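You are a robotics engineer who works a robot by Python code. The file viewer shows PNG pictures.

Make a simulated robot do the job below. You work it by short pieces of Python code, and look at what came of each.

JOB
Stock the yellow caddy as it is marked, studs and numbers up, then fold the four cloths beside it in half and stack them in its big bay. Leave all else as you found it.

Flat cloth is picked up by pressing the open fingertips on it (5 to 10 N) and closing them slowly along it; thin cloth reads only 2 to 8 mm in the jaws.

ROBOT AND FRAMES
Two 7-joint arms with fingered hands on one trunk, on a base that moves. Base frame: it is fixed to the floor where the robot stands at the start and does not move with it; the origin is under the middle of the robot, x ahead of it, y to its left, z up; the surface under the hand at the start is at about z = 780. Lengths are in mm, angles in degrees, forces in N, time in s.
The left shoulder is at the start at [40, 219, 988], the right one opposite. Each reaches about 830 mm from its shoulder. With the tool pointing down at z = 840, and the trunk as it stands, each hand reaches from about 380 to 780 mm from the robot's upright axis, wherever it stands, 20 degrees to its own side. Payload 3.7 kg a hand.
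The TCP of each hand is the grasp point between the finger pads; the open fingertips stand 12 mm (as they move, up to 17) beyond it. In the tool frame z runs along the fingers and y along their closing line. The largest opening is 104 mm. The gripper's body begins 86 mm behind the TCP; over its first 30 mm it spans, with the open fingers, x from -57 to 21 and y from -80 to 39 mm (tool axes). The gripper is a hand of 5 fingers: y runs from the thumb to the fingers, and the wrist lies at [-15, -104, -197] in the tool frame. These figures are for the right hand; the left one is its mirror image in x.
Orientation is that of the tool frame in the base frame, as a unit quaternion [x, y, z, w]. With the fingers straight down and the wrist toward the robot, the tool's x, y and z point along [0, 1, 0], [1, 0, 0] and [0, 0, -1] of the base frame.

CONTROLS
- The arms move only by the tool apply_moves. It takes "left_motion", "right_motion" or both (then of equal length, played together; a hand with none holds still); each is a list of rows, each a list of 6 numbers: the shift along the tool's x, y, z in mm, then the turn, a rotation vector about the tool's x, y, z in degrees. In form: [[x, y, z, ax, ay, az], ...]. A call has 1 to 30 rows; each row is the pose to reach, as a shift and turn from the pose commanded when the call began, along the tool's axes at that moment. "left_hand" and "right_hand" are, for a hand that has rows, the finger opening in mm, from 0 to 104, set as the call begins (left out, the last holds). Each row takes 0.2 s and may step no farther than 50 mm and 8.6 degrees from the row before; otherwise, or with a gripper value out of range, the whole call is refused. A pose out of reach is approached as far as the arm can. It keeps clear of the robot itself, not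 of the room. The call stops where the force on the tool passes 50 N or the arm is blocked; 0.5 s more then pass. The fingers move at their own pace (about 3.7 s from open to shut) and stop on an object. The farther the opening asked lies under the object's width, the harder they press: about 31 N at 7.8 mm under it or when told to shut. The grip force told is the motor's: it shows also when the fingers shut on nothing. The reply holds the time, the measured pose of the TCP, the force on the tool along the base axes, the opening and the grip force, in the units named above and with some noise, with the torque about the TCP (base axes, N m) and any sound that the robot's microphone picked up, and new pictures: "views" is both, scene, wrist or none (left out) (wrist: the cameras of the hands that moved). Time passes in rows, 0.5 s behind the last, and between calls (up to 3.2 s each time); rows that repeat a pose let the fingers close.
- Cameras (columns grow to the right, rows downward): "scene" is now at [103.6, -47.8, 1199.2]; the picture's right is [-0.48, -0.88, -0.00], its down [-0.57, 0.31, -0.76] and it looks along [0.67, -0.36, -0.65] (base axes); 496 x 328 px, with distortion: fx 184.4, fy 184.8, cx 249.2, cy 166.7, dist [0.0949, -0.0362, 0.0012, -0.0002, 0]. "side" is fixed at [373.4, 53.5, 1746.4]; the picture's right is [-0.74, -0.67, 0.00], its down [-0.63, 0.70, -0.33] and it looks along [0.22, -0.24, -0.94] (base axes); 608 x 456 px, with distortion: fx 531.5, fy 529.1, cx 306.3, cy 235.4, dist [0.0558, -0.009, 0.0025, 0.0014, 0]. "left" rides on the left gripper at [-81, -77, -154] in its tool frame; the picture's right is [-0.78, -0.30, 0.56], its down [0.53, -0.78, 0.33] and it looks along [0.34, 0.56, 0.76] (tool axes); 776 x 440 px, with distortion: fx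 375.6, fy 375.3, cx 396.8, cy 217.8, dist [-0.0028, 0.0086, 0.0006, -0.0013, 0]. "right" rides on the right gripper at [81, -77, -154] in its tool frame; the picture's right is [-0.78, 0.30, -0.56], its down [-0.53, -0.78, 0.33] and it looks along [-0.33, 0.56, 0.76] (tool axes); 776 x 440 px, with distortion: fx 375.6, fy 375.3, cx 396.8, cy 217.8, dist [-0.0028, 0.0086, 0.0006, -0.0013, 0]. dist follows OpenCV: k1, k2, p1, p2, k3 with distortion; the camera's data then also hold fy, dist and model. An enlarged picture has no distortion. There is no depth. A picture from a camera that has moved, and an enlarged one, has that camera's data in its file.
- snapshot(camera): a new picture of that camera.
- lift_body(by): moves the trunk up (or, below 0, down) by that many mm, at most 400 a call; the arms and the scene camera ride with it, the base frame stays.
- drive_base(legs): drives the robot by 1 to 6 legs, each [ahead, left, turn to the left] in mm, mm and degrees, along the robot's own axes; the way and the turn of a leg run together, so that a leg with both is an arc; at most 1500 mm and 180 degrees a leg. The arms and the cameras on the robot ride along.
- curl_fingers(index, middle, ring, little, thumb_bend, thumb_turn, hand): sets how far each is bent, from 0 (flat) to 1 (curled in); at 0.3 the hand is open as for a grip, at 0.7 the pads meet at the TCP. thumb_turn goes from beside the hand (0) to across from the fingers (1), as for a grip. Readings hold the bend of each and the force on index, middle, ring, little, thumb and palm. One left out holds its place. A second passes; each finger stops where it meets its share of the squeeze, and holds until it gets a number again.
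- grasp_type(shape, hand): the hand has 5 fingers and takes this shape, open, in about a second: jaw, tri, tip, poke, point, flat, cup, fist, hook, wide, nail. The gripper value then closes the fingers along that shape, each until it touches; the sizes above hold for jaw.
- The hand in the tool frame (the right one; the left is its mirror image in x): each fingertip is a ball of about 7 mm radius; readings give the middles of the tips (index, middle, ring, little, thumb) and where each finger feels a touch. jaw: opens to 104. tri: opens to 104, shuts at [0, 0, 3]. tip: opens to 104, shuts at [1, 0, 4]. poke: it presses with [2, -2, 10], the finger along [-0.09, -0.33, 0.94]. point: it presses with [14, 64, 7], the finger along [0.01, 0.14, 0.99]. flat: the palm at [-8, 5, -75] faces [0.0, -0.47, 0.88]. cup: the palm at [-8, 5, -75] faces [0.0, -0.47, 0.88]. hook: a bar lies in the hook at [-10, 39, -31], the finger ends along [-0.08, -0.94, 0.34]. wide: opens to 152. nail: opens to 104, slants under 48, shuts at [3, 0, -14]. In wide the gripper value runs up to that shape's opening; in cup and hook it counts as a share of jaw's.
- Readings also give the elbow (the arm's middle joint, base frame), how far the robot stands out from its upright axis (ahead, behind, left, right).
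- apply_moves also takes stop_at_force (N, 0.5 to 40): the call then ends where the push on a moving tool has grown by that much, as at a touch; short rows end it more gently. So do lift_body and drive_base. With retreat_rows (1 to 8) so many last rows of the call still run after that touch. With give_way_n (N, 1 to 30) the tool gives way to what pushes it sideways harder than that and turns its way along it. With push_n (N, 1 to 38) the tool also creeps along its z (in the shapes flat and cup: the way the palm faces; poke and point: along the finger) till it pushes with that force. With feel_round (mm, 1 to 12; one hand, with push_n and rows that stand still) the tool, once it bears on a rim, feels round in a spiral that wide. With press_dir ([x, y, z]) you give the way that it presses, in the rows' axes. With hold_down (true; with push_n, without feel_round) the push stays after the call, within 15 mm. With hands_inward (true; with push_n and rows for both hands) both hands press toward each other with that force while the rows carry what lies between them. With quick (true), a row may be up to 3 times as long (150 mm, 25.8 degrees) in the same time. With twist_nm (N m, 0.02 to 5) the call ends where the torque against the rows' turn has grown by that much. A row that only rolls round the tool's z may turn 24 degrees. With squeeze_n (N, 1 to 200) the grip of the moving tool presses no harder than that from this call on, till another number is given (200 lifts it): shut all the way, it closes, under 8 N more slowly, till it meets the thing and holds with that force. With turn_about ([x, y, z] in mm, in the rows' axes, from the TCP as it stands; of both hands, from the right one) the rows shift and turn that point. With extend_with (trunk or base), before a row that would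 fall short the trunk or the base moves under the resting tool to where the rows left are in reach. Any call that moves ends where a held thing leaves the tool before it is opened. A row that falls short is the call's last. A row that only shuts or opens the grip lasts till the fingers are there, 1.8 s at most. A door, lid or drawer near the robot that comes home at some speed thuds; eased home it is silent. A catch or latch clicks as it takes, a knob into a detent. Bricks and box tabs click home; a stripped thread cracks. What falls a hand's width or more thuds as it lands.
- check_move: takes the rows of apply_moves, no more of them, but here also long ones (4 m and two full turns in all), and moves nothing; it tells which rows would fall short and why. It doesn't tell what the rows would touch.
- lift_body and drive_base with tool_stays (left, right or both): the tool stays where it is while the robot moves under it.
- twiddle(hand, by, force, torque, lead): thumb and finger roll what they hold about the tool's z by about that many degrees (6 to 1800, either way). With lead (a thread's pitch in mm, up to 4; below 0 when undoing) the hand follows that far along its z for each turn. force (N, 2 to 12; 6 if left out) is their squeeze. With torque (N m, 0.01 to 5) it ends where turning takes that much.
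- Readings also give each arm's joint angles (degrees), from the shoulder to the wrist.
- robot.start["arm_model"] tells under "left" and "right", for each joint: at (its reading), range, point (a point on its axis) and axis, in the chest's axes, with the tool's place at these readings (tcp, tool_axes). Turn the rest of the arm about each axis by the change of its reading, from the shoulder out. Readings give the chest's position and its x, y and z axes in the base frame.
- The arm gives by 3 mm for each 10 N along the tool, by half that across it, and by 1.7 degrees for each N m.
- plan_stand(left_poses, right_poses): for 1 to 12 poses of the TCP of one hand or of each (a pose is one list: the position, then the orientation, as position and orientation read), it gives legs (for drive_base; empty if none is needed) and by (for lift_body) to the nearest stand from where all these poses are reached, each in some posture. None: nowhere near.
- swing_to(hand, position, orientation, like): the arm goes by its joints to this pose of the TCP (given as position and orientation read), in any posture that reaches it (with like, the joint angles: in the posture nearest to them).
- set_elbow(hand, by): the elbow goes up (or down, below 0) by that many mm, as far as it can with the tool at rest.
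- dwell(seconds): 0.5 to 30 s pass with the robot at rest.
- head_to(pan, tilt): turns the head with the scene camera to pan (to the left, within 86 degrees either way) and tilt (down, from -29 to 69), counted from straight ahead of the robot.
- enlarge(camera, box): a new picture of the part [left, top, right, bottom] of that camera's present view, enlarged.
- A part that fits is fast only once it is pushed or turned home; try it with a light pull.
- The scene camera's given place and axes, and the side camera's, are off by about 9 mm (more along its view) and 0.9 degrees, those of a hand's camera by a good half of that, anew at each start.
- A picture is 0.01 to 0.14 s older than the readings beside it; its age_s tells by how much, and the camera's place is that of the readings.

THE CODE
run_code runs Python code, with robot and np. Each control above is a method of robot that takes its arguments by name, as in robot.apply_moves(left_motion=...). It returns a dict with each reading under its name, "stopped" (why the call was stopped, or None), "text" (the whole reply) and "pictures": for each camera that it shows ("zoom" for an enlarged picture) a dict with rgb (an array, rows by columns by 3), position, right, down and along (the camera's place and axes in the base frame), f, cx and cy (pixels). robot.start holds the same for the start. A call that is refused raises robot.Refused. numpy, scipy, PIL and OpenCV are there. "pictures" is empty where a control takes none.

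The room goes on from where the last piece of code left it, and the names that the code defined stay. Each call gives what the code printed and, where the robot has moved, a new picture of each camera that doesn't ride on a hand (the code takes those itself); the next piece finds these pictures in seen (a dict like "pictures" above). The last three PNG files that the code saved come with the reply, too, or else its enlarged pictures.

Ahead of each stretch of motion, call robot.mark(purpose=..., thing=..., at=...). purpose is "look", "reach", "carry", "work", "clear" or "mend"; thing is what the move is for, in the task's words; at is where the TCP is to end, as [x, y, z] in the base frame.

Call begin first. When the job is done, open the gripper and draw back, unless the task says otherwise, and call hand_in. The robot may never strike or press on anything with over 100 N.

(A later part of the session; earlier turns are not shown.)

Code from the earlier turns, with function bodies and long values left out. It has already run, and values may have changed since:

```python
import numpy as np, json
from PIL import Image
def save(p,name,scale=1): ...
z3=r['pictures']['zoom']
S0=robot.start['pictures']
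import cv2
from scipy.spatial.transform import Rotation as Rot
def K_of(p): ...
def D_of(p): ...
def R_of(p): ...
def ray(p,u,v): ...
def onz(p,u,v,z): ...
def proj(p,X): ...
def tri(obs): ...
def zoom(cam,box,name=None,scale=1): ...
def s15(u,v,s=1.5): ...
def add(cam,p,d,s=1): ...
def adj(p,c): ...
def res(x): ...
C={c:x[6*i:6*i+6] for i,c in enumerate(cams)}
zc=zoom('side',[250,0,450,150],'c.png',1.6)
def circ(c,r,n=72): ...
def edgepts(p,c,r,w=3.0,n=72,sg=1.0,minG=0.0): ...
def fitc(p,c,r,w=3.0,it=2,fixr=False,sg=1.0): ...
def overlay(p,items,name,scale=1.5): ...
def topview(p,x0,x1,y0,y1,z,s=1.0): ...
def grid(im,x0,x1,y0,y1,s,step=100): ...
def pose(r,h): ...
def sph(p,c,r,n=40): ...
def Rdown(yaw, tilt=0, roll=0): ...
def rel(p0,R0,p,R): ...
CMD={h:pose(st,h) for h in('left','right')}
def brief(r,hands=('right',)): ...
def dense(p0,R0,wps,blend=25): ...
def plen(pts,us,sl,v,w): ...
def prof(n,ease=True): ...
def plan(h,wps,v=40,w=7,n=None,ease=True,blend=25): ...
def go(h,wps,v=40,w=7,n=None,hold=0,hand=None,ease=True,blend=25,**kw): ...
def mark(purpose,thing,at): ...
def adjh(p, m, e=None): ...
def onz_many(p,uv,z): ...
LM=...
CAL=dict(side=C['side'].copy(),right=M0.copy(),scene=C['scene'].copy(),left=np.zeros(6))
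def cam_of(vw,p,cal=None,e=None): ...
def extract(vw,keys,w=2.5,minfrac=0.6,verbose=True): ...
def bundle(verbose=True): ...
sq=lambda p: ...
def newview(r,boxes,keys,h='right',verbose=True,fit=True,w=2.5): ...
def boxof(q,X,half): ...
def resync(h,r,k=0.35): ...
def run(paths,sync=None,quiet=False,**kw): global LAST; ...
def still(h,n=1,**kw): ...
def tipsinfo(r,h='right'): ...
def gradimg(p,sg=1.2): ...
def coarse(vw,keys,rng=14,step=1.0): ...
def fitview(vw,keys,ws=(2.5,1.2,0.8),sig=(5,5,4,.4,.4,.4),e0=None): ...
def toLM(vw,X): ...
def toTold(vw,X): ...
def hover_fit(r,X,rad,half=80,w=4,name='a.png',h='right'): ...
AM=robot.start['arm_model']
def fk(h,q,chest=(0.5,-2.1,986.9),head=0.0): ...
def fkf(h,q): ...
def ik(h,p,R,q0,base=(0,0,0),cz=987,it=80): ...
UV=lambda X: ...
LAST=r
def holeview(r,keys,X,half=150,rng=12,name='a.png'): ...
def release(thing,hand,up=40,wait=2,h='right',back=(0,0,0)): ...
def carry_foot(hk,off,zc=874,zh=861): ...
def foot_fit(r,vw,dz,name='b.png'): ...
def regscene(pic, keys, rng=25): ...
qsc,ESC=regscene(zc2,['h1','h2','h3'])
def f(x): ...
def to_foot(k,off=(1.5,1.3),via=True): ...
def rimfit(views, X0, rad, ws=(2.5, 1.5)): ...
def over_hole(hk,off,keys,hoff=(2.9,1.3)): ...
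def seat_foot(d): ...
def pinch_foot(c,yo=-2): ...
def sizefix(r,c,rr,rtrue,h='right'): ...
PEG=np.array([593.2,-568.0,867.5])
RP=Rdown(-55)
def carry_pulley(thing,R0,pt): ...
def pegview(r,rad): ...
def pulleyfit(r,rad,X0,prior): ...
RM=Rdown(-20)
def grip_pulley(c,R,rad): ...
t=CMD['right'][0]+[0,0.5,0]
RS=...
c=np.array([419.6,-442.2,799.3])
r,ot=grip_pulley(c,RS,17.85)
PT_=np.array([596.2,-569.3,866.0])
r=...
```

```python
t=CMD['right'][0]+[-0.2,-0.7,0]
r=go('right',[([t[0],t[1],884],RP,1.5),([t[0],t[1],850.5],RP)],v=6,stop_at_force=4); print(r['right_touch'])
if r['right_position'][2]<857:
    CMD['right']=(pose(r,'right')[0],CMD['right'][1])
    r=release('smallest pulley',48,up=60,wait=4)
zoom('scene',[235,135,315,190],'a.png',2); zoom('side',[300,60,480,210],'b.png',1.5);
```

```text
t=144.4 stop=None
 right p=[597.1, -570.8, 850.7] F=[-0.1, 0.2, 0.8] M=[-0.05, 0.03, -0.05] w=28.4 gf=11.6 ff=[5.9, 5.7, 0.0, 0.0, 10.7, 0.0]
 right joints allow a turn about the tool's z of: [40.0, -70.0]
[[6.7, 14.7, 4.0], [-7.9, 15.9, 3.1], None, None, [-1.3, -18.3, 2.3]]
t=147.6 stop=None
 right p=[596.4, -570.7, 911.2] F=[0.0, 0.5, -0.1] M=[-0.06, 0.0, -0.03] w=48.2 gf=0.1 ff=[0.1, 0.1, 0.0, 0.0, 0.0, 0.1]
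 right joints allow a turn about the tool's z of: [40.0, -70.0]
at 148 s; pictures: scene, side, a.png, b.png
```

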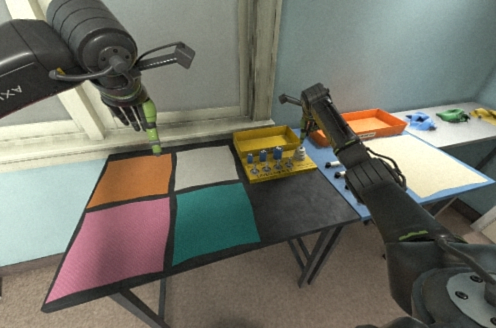

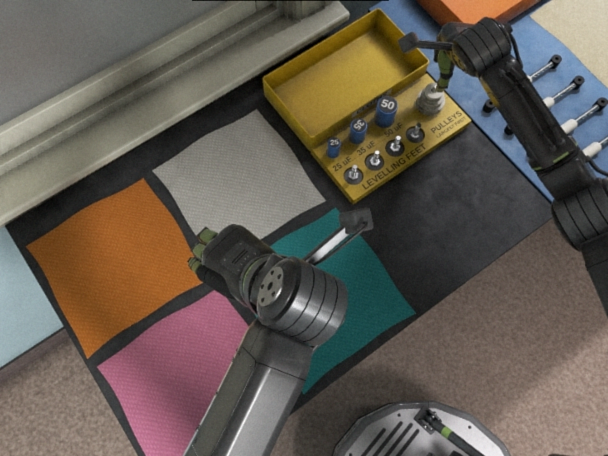

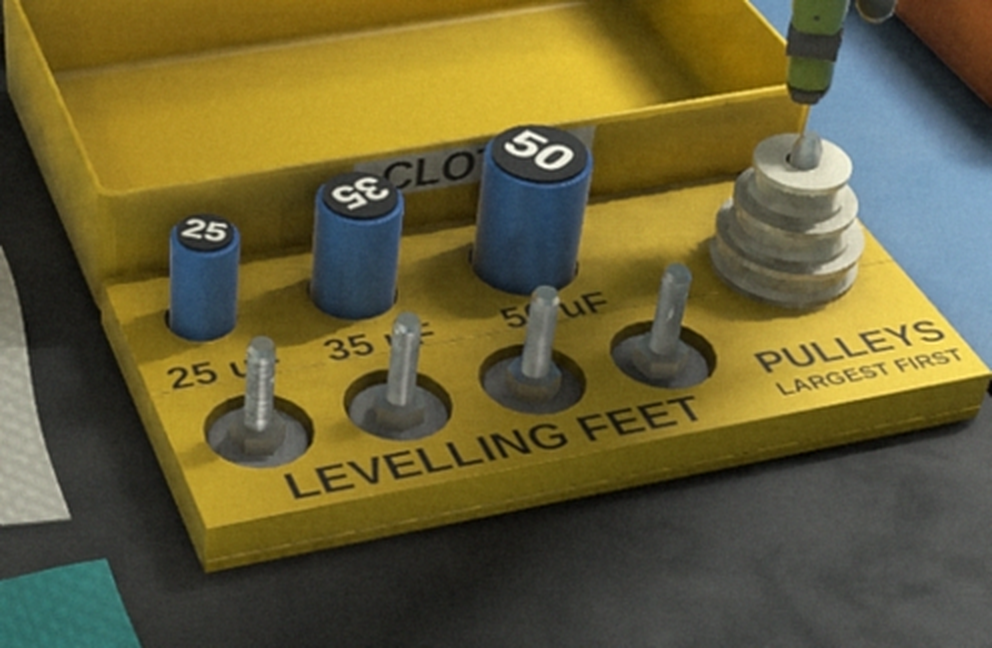

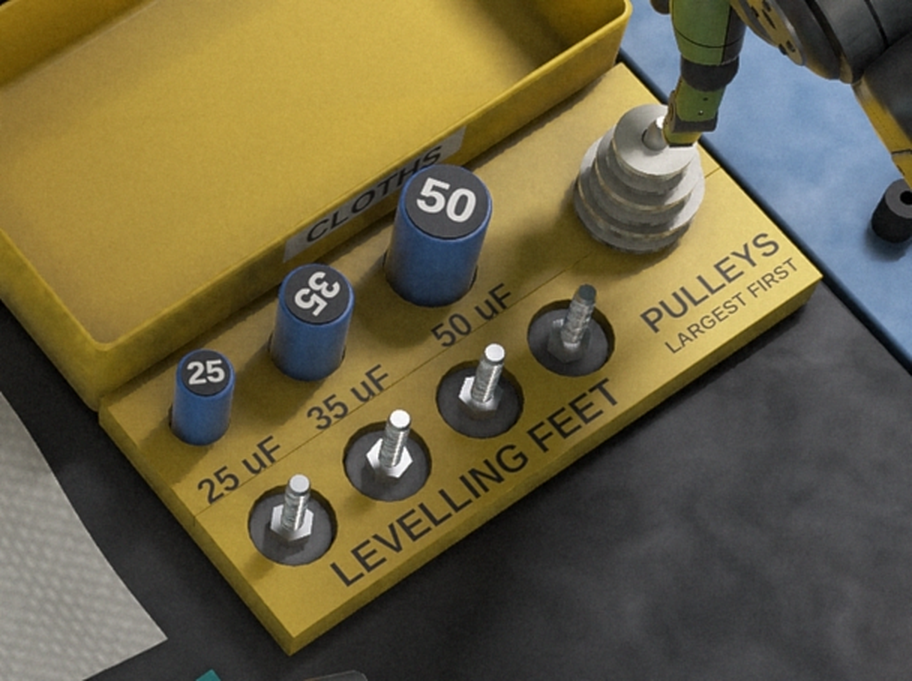

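```python
d=LM['h1'][:2]-LM['h4'][:2]; ang=np.degrees(np.arctan2(d[1],d[0]))-90; print('table yaw',ang)
U=np.array([np.cos(np.radians(ang)),np.sin(np.radians(ang)),0]); Vv=np.array([-U[1],U[0],0]); YAW=ang
UV=lambda X:np.array([np.dot(X,U),np.dot(X,Vv),X[2]])
XY=lambda u,v,z:U*u+Vv*v+np.array([0,0,z])
def topUV(p,u0,u1,v0,v1,z,s=1.0,step=50):
    us=np.arange(u1,u0,-1/s); vs=np.arange(v1,v0,-1/s); Vg,Ug=np.meshgrid(vs,us)
    X=np.outer(Ug.ravel(),U)+np.outer(Vg.ravel(),Vv)+[0,0,z]
    uv=proj(p,X).reshape(*Ug.shape,2).astype(np.float32); uv[(((X-p['position'])@p['along'])<1).reshape(Ug.shape)]=-10
    im=cv2.remap(p['rgb'],uv[...,0],uv[...,1],cv2.INTER_CUBIC).copy()
    return grid(im,u0,u1,v0,v1,s,step) if step else im
sd=sq(seen['side']); Image.fromarray(topUV(sd,340,1020,-520,420,787,1.3)).save('a.png')
zcq=sq(zc)
zq=adj(zoom('scene',[222,118,312,178]),ESC); save(zq,'b.png',2)
for z_ in (844,846,848): print(z_,[UV(onz(zcq,*s15(*a,1.6),z_)).round(1) for a in((299,660),(66,375),(622,42),(866,293))])
print('floor',[UV(onz(zcq,*s15(*a,1.6),789)).round(1) for a in((113,432),(607,137))])
print('caps',[UV(LM[k][:3]) for k in('h25','h35','h50','h1')],UV(PEG))
print('sill',tri([(zcq,*s15(481,62,1.6)),(adj(z3,C['scene']),186,16)]))
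```

```text
table yaw -11.877600803369049
844 [array([ 761.1, -184. ,  844. ]), array([ 923.6, -184.4,  844. ]), array([ 922.5, -473.6,  844. ]), array([ 762.2, -475.5,  844. ])]
846 [array([ 760.2, -183.3,  846. ]), array([ 922.3, -183.7,  846. ]), array([ 921.3, -472.3,  846. ]), array([ 761.3, -474.2,  846. ])]
848 [array([ 759.3, -182.7,  848. ]), array([ 921., -183.,  848.]), array([ 920., -471.,  848.]), array([ 760.4, -472.8,  848. ])]
floor [array([ 922.6, -203.2,  789. ]), array([ 919.7, -471.7,  789. ])]
caps [array([ 724.52, -209.94,  807.84]), array([ 724.48, -269.36,  807.82]), array([ 724.44, -338.61,  807.78]), array([ 660.11, -212.07,  807.79])] [ 697.41 -433.75  867.5 ]
sill (array([ 829.41, -564.77,  876.33]), [14.8, 14.8])
at 148 s; pictures: a.png, b.png
```

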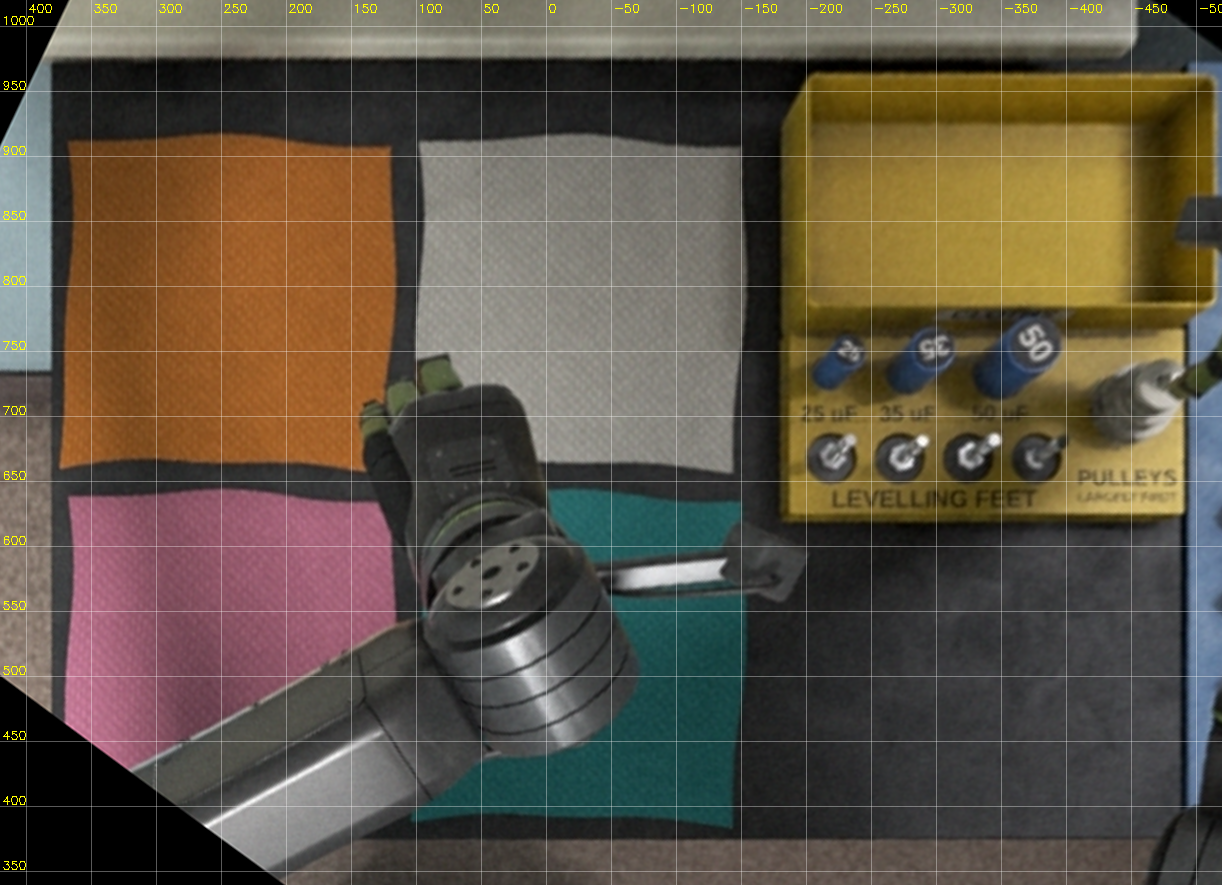

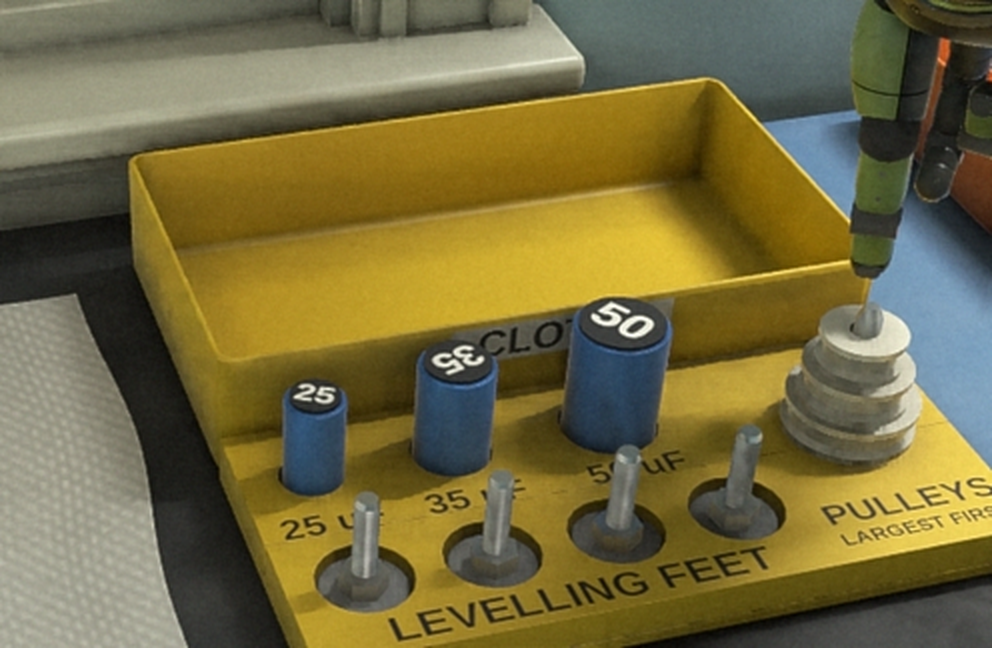

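```python
X,e=tri([(zcq,*s15(481,62,1.6)),(zq,*s15(583,58,2))]); print('sill',UV(X),e)
X,e=tri([(zcq,*s15(404,0,1.6)),(zq,*s15(528,24,2))]); print('frame foot',UV(X),e)
TOE=7
def RH(h,pitch=0,toe=None):
    toe=TOE if toe is None else toe
    return Rot.from_euler('z',YAW,degrees=True)*Rot.from_euler('y',-pitch,degrees=True)*Rdown(toe if h=='right' else -toe)
def pair(u,v,z,pitch=0,half=103): return {'left':(XY(u,v+half,z),RH('left',pitch)),'right':(XY(u,v-half,z),RH('right',pitch))}
QR=[40,45,-35,90,30,-75,30]; QL=None
print(AM['left']['at'],AM['right']['at'])
def mirror(q): return [q[0],q[1],q[2],q[3],-q[4],-q[5],-q[6]]
pl,Rl,_=fk('left',mirror(QR)); pr,Rr,_=fk('right',QR); print(pl,pr)
def stand(u,v,hd=0): 
    X=XY(u,v,0); return (X[0],X[1],YAW+hd)
def ev(ps,base,cz):
    out=[]
    for h in('left','right'):
        q,e,mg,pts=ik(h,*ps[h],QR if h=='right' else mirror(QR),base=base,cz=cz,it=50); out.append('%s e%3d m%3d el%3d z%4d'%(h[0],e,mg,q[3],pts[3][2]))
    return ' | '.join(out)
tests=dict(teal=pair(515,-24,797),grey=pair(787,-25,797),bayhi=pair(905,-328,960,25),baymid=pair(905,-328,897,20),baylo=pair(812,-328,815,0))
for b in ((150,-180,0),(190,-190,0),(170,-170,-8)):
  for cz in (1060,1120):
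    print(b,cz)
    for k,ps in tests.items(): print('   ',k,ev(ps,stand(*b),cz))
zoom('scene',[60,190,400,328],'a.png',2.4);
```

```text
sill [ 943.41 -411.96  853.41] [0.3, 0.3]
frame foot [ 990.68 -404.2   850.38] [2.7, 2.7]
[106.69, 10.38, -81.82, 81.24, -110.55, 91.12, -110.18] [42.13, 117.12, -26.7, 110.41, 110.44, -62.36, 7.53]
[466.94 110.08 909.99] [ 572.17 -361.7   676.17]
(150, -180, 0) 1060
    teal l e  0 m  2 el141 z1007 | r e  0 m 11 el120 z 961
    grey l e  0 m 25 el 76 z1021 | r e  0 m 21 el 56 z 959
    bayhi l e  0 m 11 el 36 z1021 | r e  0 m 49 el 61 z 982
    baymid l e  0 m  8 el 27 z1011 | r e  0 m 48 el 56 z 966
    baylo l e  0 m 21 el 47 z1042 | r e  0 m 44 el 68 z 940
(150, -180, 0) 1120
    teal l e  0 m  7 el136 z1041 | r e  0 m  9 el117 z 888
    grey l e  0 m 26 el 72 z1057 | r e  0 m 20 el 52 z 991
    bayhi l e  0 m 10 el 37 z1045 | r e  0 m 49 el 61 z1012
    baymid l e  0 m  6 el 22 z1048 | r e  0 m 47 el 54 z1000
    baylo l e  0 m 19 el 42 z1069 | r e  0 m 51 el 65 z 975
(190, -190, 0) 1060
    teal l e 31 m  0 el144 z1045 | r e  0 m 11 el124 z 994
    grey l e  0 m 28 el 88 z1011 | r e  0 m 24 el 69 z 945
    bayhi l e  0 m 17 el 58 z 980 | r e  0 m 54 el 76 z 963
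    baymid l e  0 m 16 el 54 z 959 | r e  0 m 53 el 72 z 945
    baylo l e  0 m 28 el 65 z1044 | r e  0 m 40 el 82 z 930
(190, -190, 0) 1120
    teal l e  0 m  1 el142 z1071 | r e  0 m  4 el120 z 852
    grey l e  0 m 30 el 84 z1048 | r e  0 m 23 el 65 z 973
    bayhi l e  0 m 17 el 59 z1002 | r e  0 m 54 el 76 z 993
    baymid l e  0 m 15 el 52 z 988 | r e  0 m 52 el 70 z 979
    baylo l e  0 m 27 el 62 z1072 | r e  0 m 47 el 79 z 962
(170, -170, -8) 1060
    teal l e 56 m  0 el144 z1082 | r e  0 m 12 el120 z 955
    grey l e  0 m 32 el 91 z1010 | r e  0 m 14 el 53 z 971
    bayhi l e  0 m 20 el 60 z 961 | r e  0 m 41 el 56 z 992
    baymid l e  0 m 19 el 56 z 942 | r e  0 m 39 el 51 z 976
    baylo l e  0 m 35 el 67 z1045 | r e  0 m 45 el 64 z 946
(170, -170, -8) 1120
    teal l e  7 m  0 el144 z1103 | r e  0 m 10 el116 z 885
    grey l e  0 m 34 el 88 z1047 | r e  0 m 12 el 48 z1002
    bayhi l e  0 m 20 el 60 z 985 | r e  0 m 41 el 56 z1021
    baymid l e  0 m 18 el 54 z 973 | r e  0 m 39 el 48 z1011
    baylo l e  0 m 34 el 63 z1074 | r e  0 m 44 el 60 z 980
at 148 s; pictures: a.png
```

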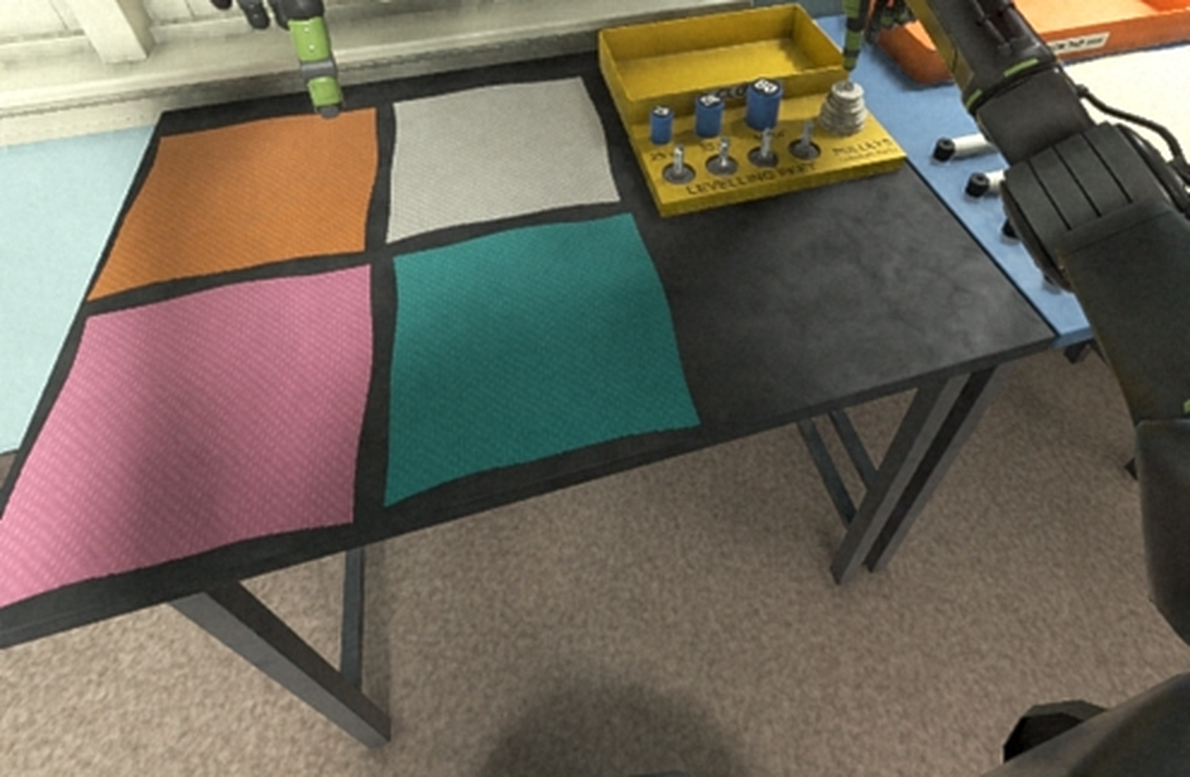

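```python
zl=adj(zoom('scene',[60,190,400,328]),ESC)
print('legs',[UV(onz(zl,*s15(*a,2.4),0)).round(0) for a in((378,745),(845,583),(872,572))])
def P7(a): return [float(x) for x in a[0]]+[float(x) for x in a[1].as_quat()]
for nm,ks in (('teal',['teal']),('bay',['bayhi','baymid','baylo']),('grey+bay',['grey','bayhi','baymid','baylo']),('all',['teal','grey','bayhi','baymid','baylo'])):
    o=robot.plan_stand(left_poses=[P7(tests[k]['left']) for k in ks],right_poses=[P7(tests[k]['right']) for k in ks]); print(nm,o['text'])
far=pair(960,-328,800)
print(robot.plan_stand(left_poses=[P7(far['left'])],right_poses=[P7(far['right'])])['text'])
import itertools
pr,Rr,_=fk('right',QR,chest=(0,2.1,0))
for sg in itertools.product((1,-1),repeat=5):
    q=[QR[0],QR[1]]+[a*b for a,b in zip(QR[2:],sg)]; pl,_,_=fk('left',q,chest=(0,-2.1,0))
    if np.linalg.norm(pl*[1,-1,1]-pr)<30: print(sg,pl,pr)
print(LAST['left_joint angles'],LAST['left_elbow'],LAST['right_joint angles'],LAST['stands out'])
```

```text
legs [array([424., 301.,   0.]), array([ 424., -465.,    0.]), array([ 426., -519.,    0.])]
teal legs: []
by: 0.0
bay legs: [[300.0, -225.0, 0.0]]
by: 0.0
grey+bay legs: [[300.0, -225.0, 0.0]]
by: 0.0
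all legs: [[225.0, -225.0, 0.0], [0.0, 0.0, -15.0]]
by: 100.0
legs: [[375.0, -225.0, 0.0], [0.0, 0.0, -15.0]]
by: 0.0
(1, 1, 1, 1, 1) [ 571.49  360.43 -312.33] [ 571.67 -357.5  -310.73]
[106.6, 10.5, -81.5, 81.7, -110.7, 91.5, -110.0] [342.1, 257.1, 1210.8] [59.9, 44.6, -23.1, 57.8, 19.4, -84.7, 42.8] [640.0, 370.0, 320.0, 630.0]
at 148 s; pictures: scene, side, 222_zoom.png
```

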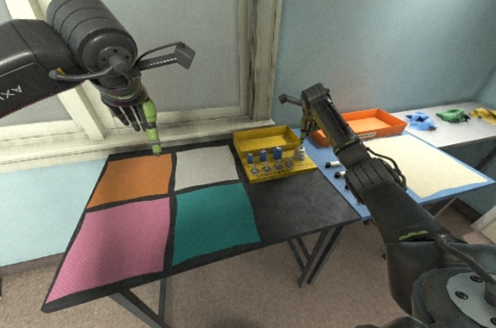

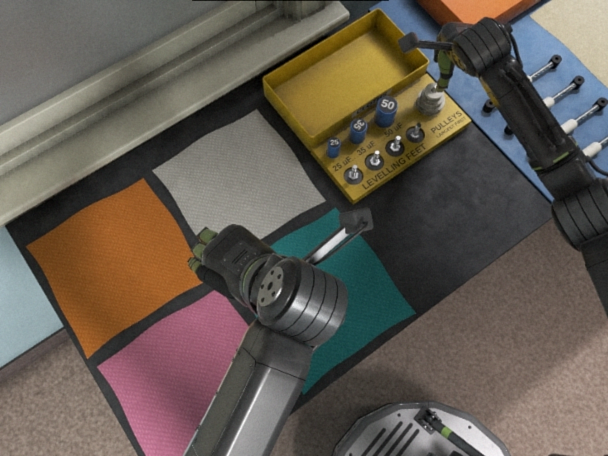

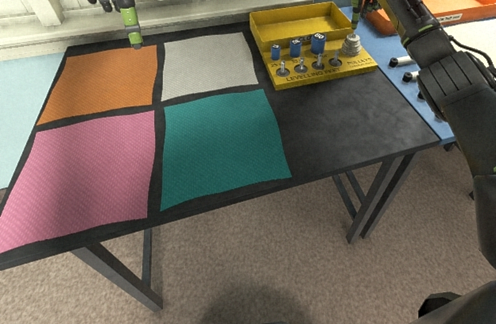

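```python
zoom('side',[320,340,608,456],'a.png',1.8)
save(robot.snapshot(camera='left')['pictures']['left'],'b.png',1.4)
def mirror(q): return list(q)
for b in ((150,-200,0),(150,-250,0),(130,-280,0)):
  for cz in (1060,1117):
    print(b,cz)
    for k,ps in tests.items(): print('   ',k,ev(ps,stand(*b),cz))
for k in('grey','bayhi','baymid','baylo'):
    print(k,[ik(h,*tests[k][h],QR,base=stand(150,-220,0),cz=1117)[0].round(0) for h in('left','right')])
print([ik(h,*tests['teal'][h],QR,base=(0,0,0),cz=1117)[0].round(0) for h in('left','right')])
```

```text
(150, -200, 0) 1060
    teal l e  0 m  4 el139 z 986 | r e  0 m 11 el117 z 961
    grey l e  0 m 45 el 75 z 926 | r e  0 m 18 el 52 z 966
    bayhi l e  0 m 18 el 42 z1032 | r e  0 m 48 el 62 z 981
    baymid l e  0 m 15 el 34 z1015 | r e  0 m 46 el 57 z 965
    baylo l e  0 m 21 el 51 z 973 | r e  0 m 43 el 69 z 939
(150, -200, 0) 1117
    teal l e  0 m  8 el135 z1015 | r e  0 m  9 el113 z 891
    grey l e  0 m 51 el 71 z 959 | r e  0 m 16 el 47 z 997
    bayhi l e  0 m 18 el 42 z1057 | r e  0 m 48 el 62 z1010
    baymid l e  0 m 14 el 31 z1046 | r e  0 m 46 el 55 z 997
    baylo l e  0 m 20 el 47 z1003 | r e  0 m 50 el 66 z 971
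(150, -250, 0) 1060
    teal l e  0 m  8 el135 z1101 | r e  0 m 11 el108 z 958
    grey l e  0 m 47 el 71 z 931 | r e  0 m  8 el 38 z 989
    bayhi l e  0 m 26 el 51 z1013 | r e  0 m 43 el 63 z 983
    baymid l e  0 m 24 el 45 z 995 | r e  0 m 42 el 58 z 966
    baylo l e  0 m 29 el 59 z 958 | r e  0 m 42 el 69 z 939
(150, -250, 0) 1117
    teal l e  0 m 12 el131 z1095 | r e  0 m  9 el104 z 903
    grey l e  0 m 53 el 68 z 966 | r e  0 m  5 el 31 z1023
    bayhi l e  0 m 26 el 51 z1038 | r e  0 m 44 el 63 z1010
    baymid l e  0 m 23 el 43 z1025 | r e  0 m 41 el 56 z 997
    baylo l e  0 m 28 el 56 z 988 | r e  0 m 46 el 66 z 970
(130, -280, 0) 1060
    teal l e  0 m 15 el128 z1103 | r e  0 m 13 el 99 z 954
    grey l e  0 m 49 el 61 z 941 | r e 93 m  0 el  7 z1022
    bayhi l e  0 m 26 el 45 z1019 | r e  0 m 37 el 53 z 999
    baymid l e  0 m 24 el 38 z1003 | r e  0 m 36 el 47 z 983
    baylo l e  0 m 30 el 54 z 962 | r e  0 m 41 el 61 z 948
(130, -280, 0) 1117
    teal l e  0 m 19 el124 z1103 | r e  0 m 14 el 96 z 926
    grey l e  0 m 55 el 57 z 977 | r e 54 m  0 el 14 z1040
    bayhi l e  0 m 26 el 45 z1044 | r e  0 m 38 el 54 z1026
    baymid l e  0 m 23 el 35 z1035 | r e  0 m 35 el 45 z1015
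    baylo l e  0 m 29 el 50 z 993 | r e  0 m 40 el 58 z 980
grey [array([ 52.,  37., -44.,  71.,  47., -61.,  13.]), array([ 70.,  -9., -75.,  42.,  36., -61.,  51.])]
bayhi [array([ 78.,   0., -66.,  47.,  21., -52.,  47.]), array([ 67.,  25., -45.,  63.,  32., -50.,  20.])]
baymid [array([ 75.,  -3., -66.,  37.,  24., -46.,  44.]), array([ 64.,  22., -46.,  56.,  34., -47.,  18.])]
baylo [array([ 68.,   2., -67.,  51.,  36., -64.,  42.]), array([ 58.,  28., -49.,  67.,  42., -64.,  21.])]
[array([ 57.,  15., -70.,  92.,  30., -76.,  51.]), array([ 36.,  50., -47., 116.,  30., -79.,  56.])]
at 148 s; pictures: a.png, b.png
```

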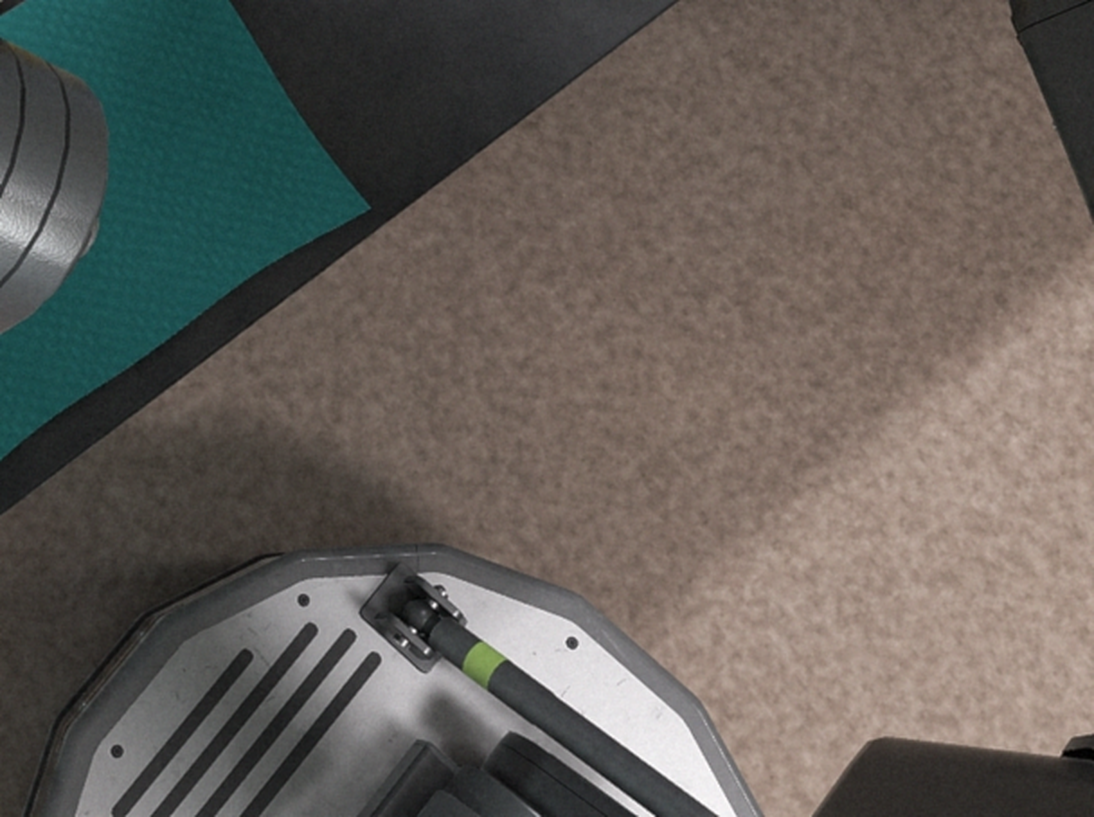

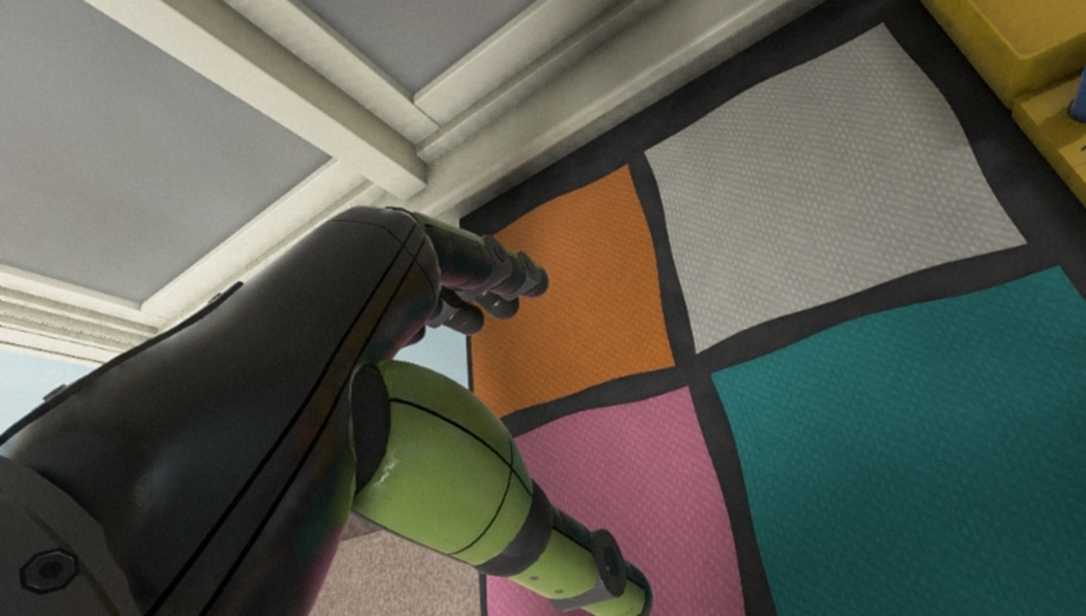

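```python
from scipy import ndimage as ndi
def masks(im):
    hsv=cv2.cvtColor(cv2.GaussianBlur(im,(0,0),1.2),cv2.COLOR_RGB2HSV).astype(int); H,S,Vl=hsv[...,0],hsv[...,1],hsv[...,2]
    return dict(orange=(H>6)&(H<19)&(S>120)&(Vl>75),pink=((H>155)&(H<176))&(S>50)&(Vl>85),teal=(H>80)&(H<98)&(S>110)&(Vl>50),grey=(S<40)&(Vl>92))
def outline(p,name,uc,vc,z=787.5,s=2):
    im=topUV(p,uc-145,uc+145,vc-145,vc+145,z,s,step=0); m=ndi.binary_opening(masks(im)[name],iterations=2)
    lab,n=ndi.label(m); m=lab==(np.argmax(np.bincount(lab.ravel())[1:])+1); m=ndi.binary_fill_holes(m)
    o=[]
    for dv in (103,50,0,-50,-103):
        c=np.where(m[:,int((145-dv)*s)])[0]; o.append((dv,round(uc+145-c.max()/s,1),round(uc+145-c.min()/s,1)) if len(c) else None)
    o2=[]
    for du in (100,0,-100):
        c=np.where(m[int((145-du)*s)])[0]; o2.append((du,round(vc+145-c.max()/s,1),round(vc+145-c.min()/s,1)) if len(c) else None)
    print(name,'near/far',o,'\n   right/left',o2)
s0=sq(S0['side']); s1=sq(seen['side'])
outline(s1,'orange',787,244); outline(s0,'grey',787,-25); outline(s0,'teal',515,-25); outline(s1,'pink',515,244)
outline(zl,'teal',515,-25); outline(zl,'pink',515,244)
def plan2(wl,wr,v=40,w=7,ease=True,blend=25,n=None):
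    if n is None: n=max(len(plan('left',wl,v,w,None,ease,blend)),len(plan('right',wr,v,w,None,ease,blend)))
    return {'left':plan('left',wl,v,w,n,ease,blend),'right':plan('right',wr,v,w,n,ease,blend)}
def check2(pa,extra=None):
    print(robot.check_move(**{h+'_motion':[[float(x) for x in rel(*CMD[h],*a)] for a in pa[h]+([extra[h]] if extra else [])] for h in pa})['text'])
ps=pair(513,-25,815)
pa=plan2([ps['left']],[(np.array([520,-330,905.]),RH('right'),60),ps['right']])
print(len(pa['left'])); check2(pa,pair(513,-25,795))
```

```text
orange near/far [(103, np.float64(663.5), np.float64(911.0)), (50, np.float64(666.5), np.float64(913.5)), (0, np.float64(663.5), np.float64(917.0)), (-50, np.float64(663.5), np.float64(912.0)), (-103, np.float64(660.0), np.float64(907.5))] 
   right/left [(100, np.float64(119.0), np.float64(365.0)), (0, np.float64(115.5), np.float64(369.5)), (-100, np.float64(142.0), np.float64(372.5))]
grey near/far [(103, np.float64(664.0), np.float64(909.0)), (50, np.float64(667.0), np.float64(911.0)), (0, np.float64(664.5), np.float64(915.5)), (-50, np.float64(664.5), np.float64(910.5)), (-103, np.float64(658.5), np.float64(905.5))] 
   right/left [(100, np.float64(-148.0), np.float64(94.0)), (0, np.float64(-151.5), np.float64(99.0)), (-100, np.float64(-143.0), np.float64(102.5))]
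teal near/far [(103, np.float64(391.5), np.float64(405.0)), (50, np.float64(396.0), np.float64(640.5)), (0, np.float64(391.5), np.float64(644.0)), (-50, np.float64(392.5), np.float64(638.5)), (-103, np.float64(386.5), np.float64(633.0))] 
   right/left [(100, np.float64(-148.5), np.float64(29.0)), (0, np.float64(-152.0), np.float64(-10.5)), (-100, np.float64(-142.0), np.float64(66.5))]
pink near/far [(103, np.float64(446.5), np.float64(639.0)), (50, np.float64(443.0), np.float64(640.0)), (0, np.float64(469.5), np.float64(644.0)), (-50, np.float64(498.0), np.float64(639.0)), (-103, np.float64(528.5), np.float64(634.5))] 
   right/left [(100, np.float64(121.5), np.float64(366.0)), (0, np.float64(164.0), np.float64(369.5)), None]
teal near/far [(103, np.float64(392.5), np.float64(634.5)), (50, np.float64(395.5), np.float64(637.5)), (0, np.float64(393.0), np.float64(641.0)), (-50, np.float64(393.5), np.float64(637.5)), (-103, np.float64(387.5), np.float64(633.5))] 
   right/left [(100, np.float64(-147.0), np.float64(93.0)), (0, np.float64(-153.5), np.float64(97.5)), (-100, np.float64(-143.0), np.float64(101.5))]
pink near/far [(103, np.float64(390.5), np.float64(637.5)), (50, np.float64(394.5), np.float64(638.5)), (0, np.float64(393.0), np.float64(642.0)), (-50, np.float64(393.5), np.float64(640.0)), (-103, np.float64(386.0), np.float64(636.0))] 
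   right/left [(100, np.float64(119.5), np.float64(367.5)), (0, np.float64(115.5), np.float64(369.5)), (-100, np.float64(126.5), np.float64(357.0))]
13
every row is in reach
left fingertips at the last pose, as now bent (base frame): [[570.0, -52.0, 794.0], [576.0, -37.0, 793.0], [583.0, -21.0, 797.0], [585.0, -6.0, 816.0], [461.0, -9.0, 795.0]]
right fingertips at the last pose, as now bent (base frame): [[507.0, -224.0, 791.0], [506.0, -241.0, 791.0], [466.0, -255.0, 850.0], [464.0, -266.0, 857.0], [444.0, -228.0, 792.0]]
at 148 s; pictures: scene, side
```

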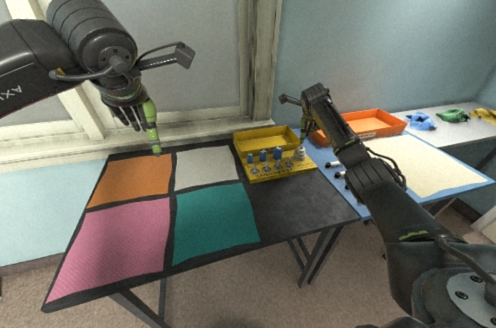

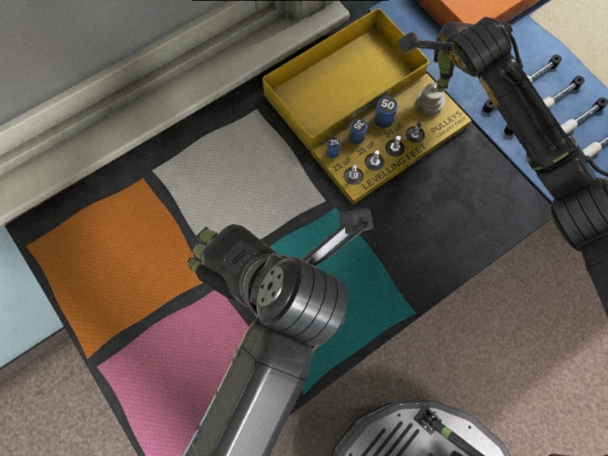

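```python
HALF=103
def pinchpose(uL,uR,v,z): return {'left':(XY(uL,v+HALF,z),RH('left')),'right':(XY(uR,v-HALF,z)+[1.2,1.5,0],RH('right'))}
ps=pinchpose(514.5,510,-27,810)
mark('reach','teal cloth',[*ps['right'][0][:2],795])
r=robot.grasp_type(shape='tri',hand='left'); resync('left',r)
pa=plan2([ps['left']],[(np.array([520,-330,905.]),RH('right'),60),ps['right']])
r=run(pa,left_hand=46,right_hand=46,views='wrist'); tipsinfo(r,'left'); tipsinfo(r); print(r['left_joint angles'],r['right_joint angles'])
Image.fromarray(np.vstack([r['pictures'][h]['rgb'] for h in('left','right')])).save('a.png')
def tipsov(r,cam,box,name,scale,q=None):
    zz=zoom(cam,box); z=sq(zz) if cam=='side' else adj(zz,q); it=[]
    for h in('left','right'):
        p1,R1=pose(r,h); t=p1+R1.apply(r[h+'_fingertips']); it+=[sph(z,t[i],6.5,24) for i in(0,1,4)]
    overlay(z,it,name,scale); return z
tipsov(r,'side',[230,215,420,375],'b.png',1.7); tipsov(r,'scene',[160,165,270,245],'c.png',2,ESC);
```

```text
t=152.2 stop=None
 left p=[518.7, -30.0, 810.7] F=[0.5, 0.0, -0.1] M=[0.0, 0.07, -0.01] w=45.5 gf=0.0 ff=[0.0, 0.1, 0.0, 0.0, 0.1, 0.0]
 right p=[473.7, -229.7, 810.1] F=[0.2, 0.3, 0.3] M=[-0.03, 0.05, -0.02] w=45.5 gf=0.1 ff=[0.0, 0.1, 0.0, 0.0, 0.0, 0.0]
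 left joints allow a turn about the tool's z of: [40.0, -110.0] | right joints allow a turn about the tool's z of: [40.0, -220.0]
  tips [[-8.7, 29.6, 4.7], [8.2, 30.5, 3.4], [0.0, -31.1, 3.5]]
  tips [[9.3, 29.6, 4.7], [-7.7, 30.1, 3.9], [0.2, -31.1, 2.4]]
[81.1, 17.3, -98.7, 94.0, -135.0, 63.6, -109.0] [26.9, 42.0, -32.3, 119.2, 25.4, -87.5, 46.5]
at 152 s; pictures: scene, side, a.png, b.png, c.png
```

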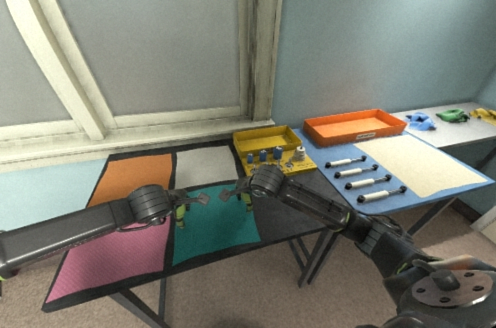

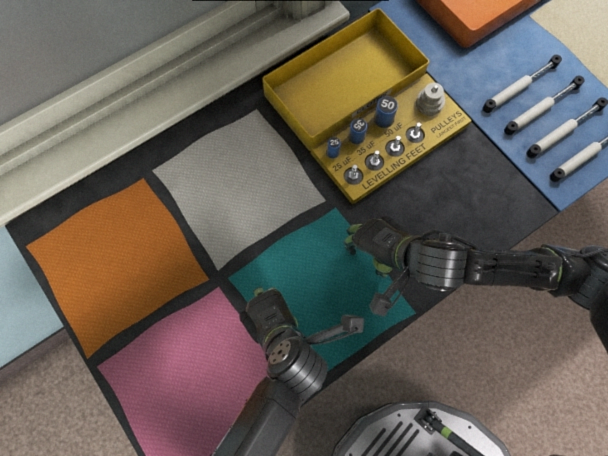

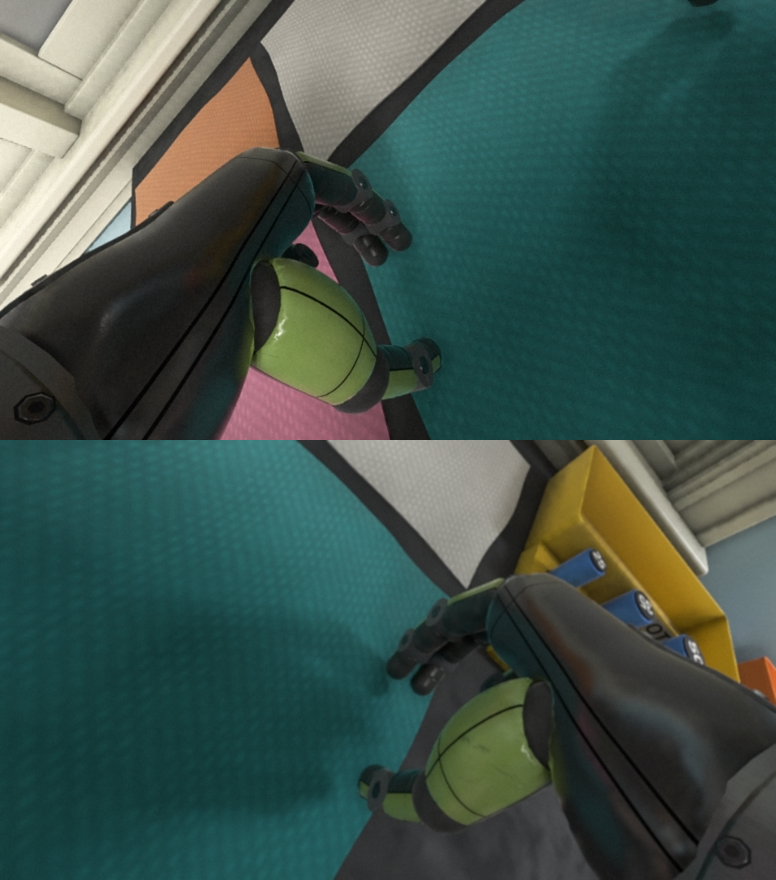

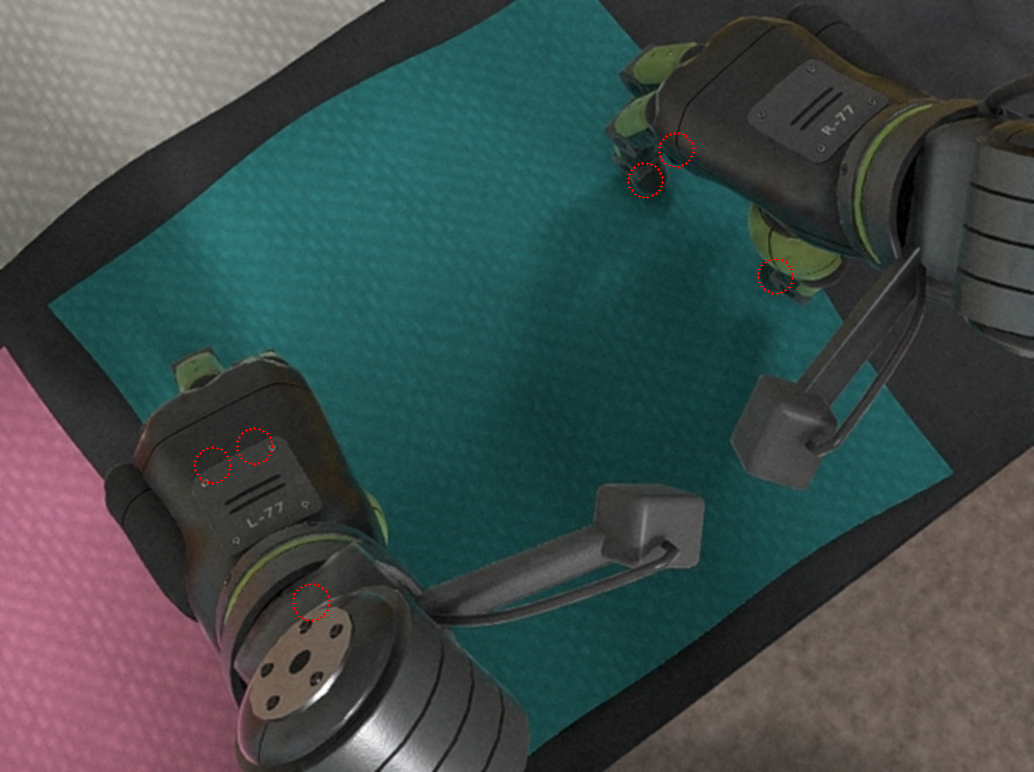

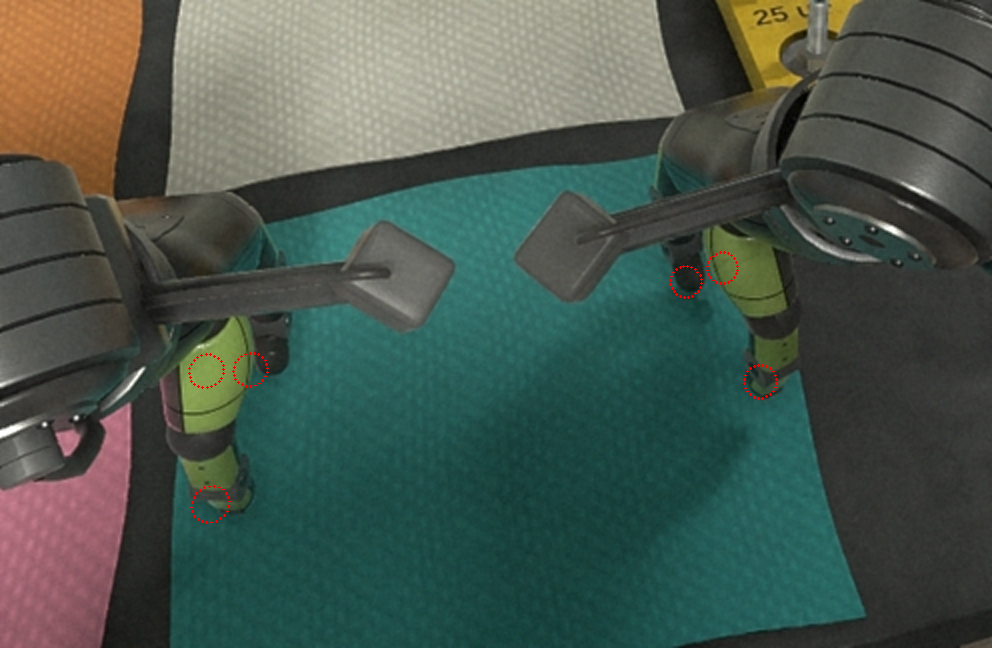

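```python
zsd=sq(zoom('side',[230,215,420,375])); zsc=adj(zoom('scene',[160,165,270,245]),ESC)
loc={}
for h,a,b in(('left',(665,552),(384,272)),('right',(816,445),(582,239))):
    X,e=tri([(zsd,*s15(*a,1.7)),(zsc,*s15(*b,2))]); p1,R1=pose(r,h); loc[h]=R1.inv().apply(X-p1); print(h,X,e,loc[h])
p1,R1=pose(r,'left'); print('left offset at camera',UV(R1.apply(loc['left']-loc['right']*[-1,1,1])))
t=p1+R1.apply(r['left_fingertips'])
for i,a in((0,(272,359)),(4,(229,498))): print(i,UV(onz(zsc,*s15(*a,2),t[i][2])-t[i]))
zl_=zoom('left',[300,170,520,420]); overlay(zl_,[sph(zl_,t[i],6.5,24) for i in(0,1,4)],'a.png',1.5)
ql=r['pictures']['left']; Image.fromarray(topUV(ql,400,950,-170,250,787.5,1.6)).save('b.png')
```

```text
left [398.84 -86.88 999.15] [1.3, 1.3] [ -91.43  -95.3  -188.88]
right [ 386.26 -139.59  998.21] [0.2, 0.2] [  81.99  -94.58 -188.36]
left offset at camera [-1.85 -9.28  0.46]
0 [ 2.87 -8.66  0.  ]
4 [ 0.68 -6.77  0.  ]
at 152 s; pictures: a.png, b.png
```

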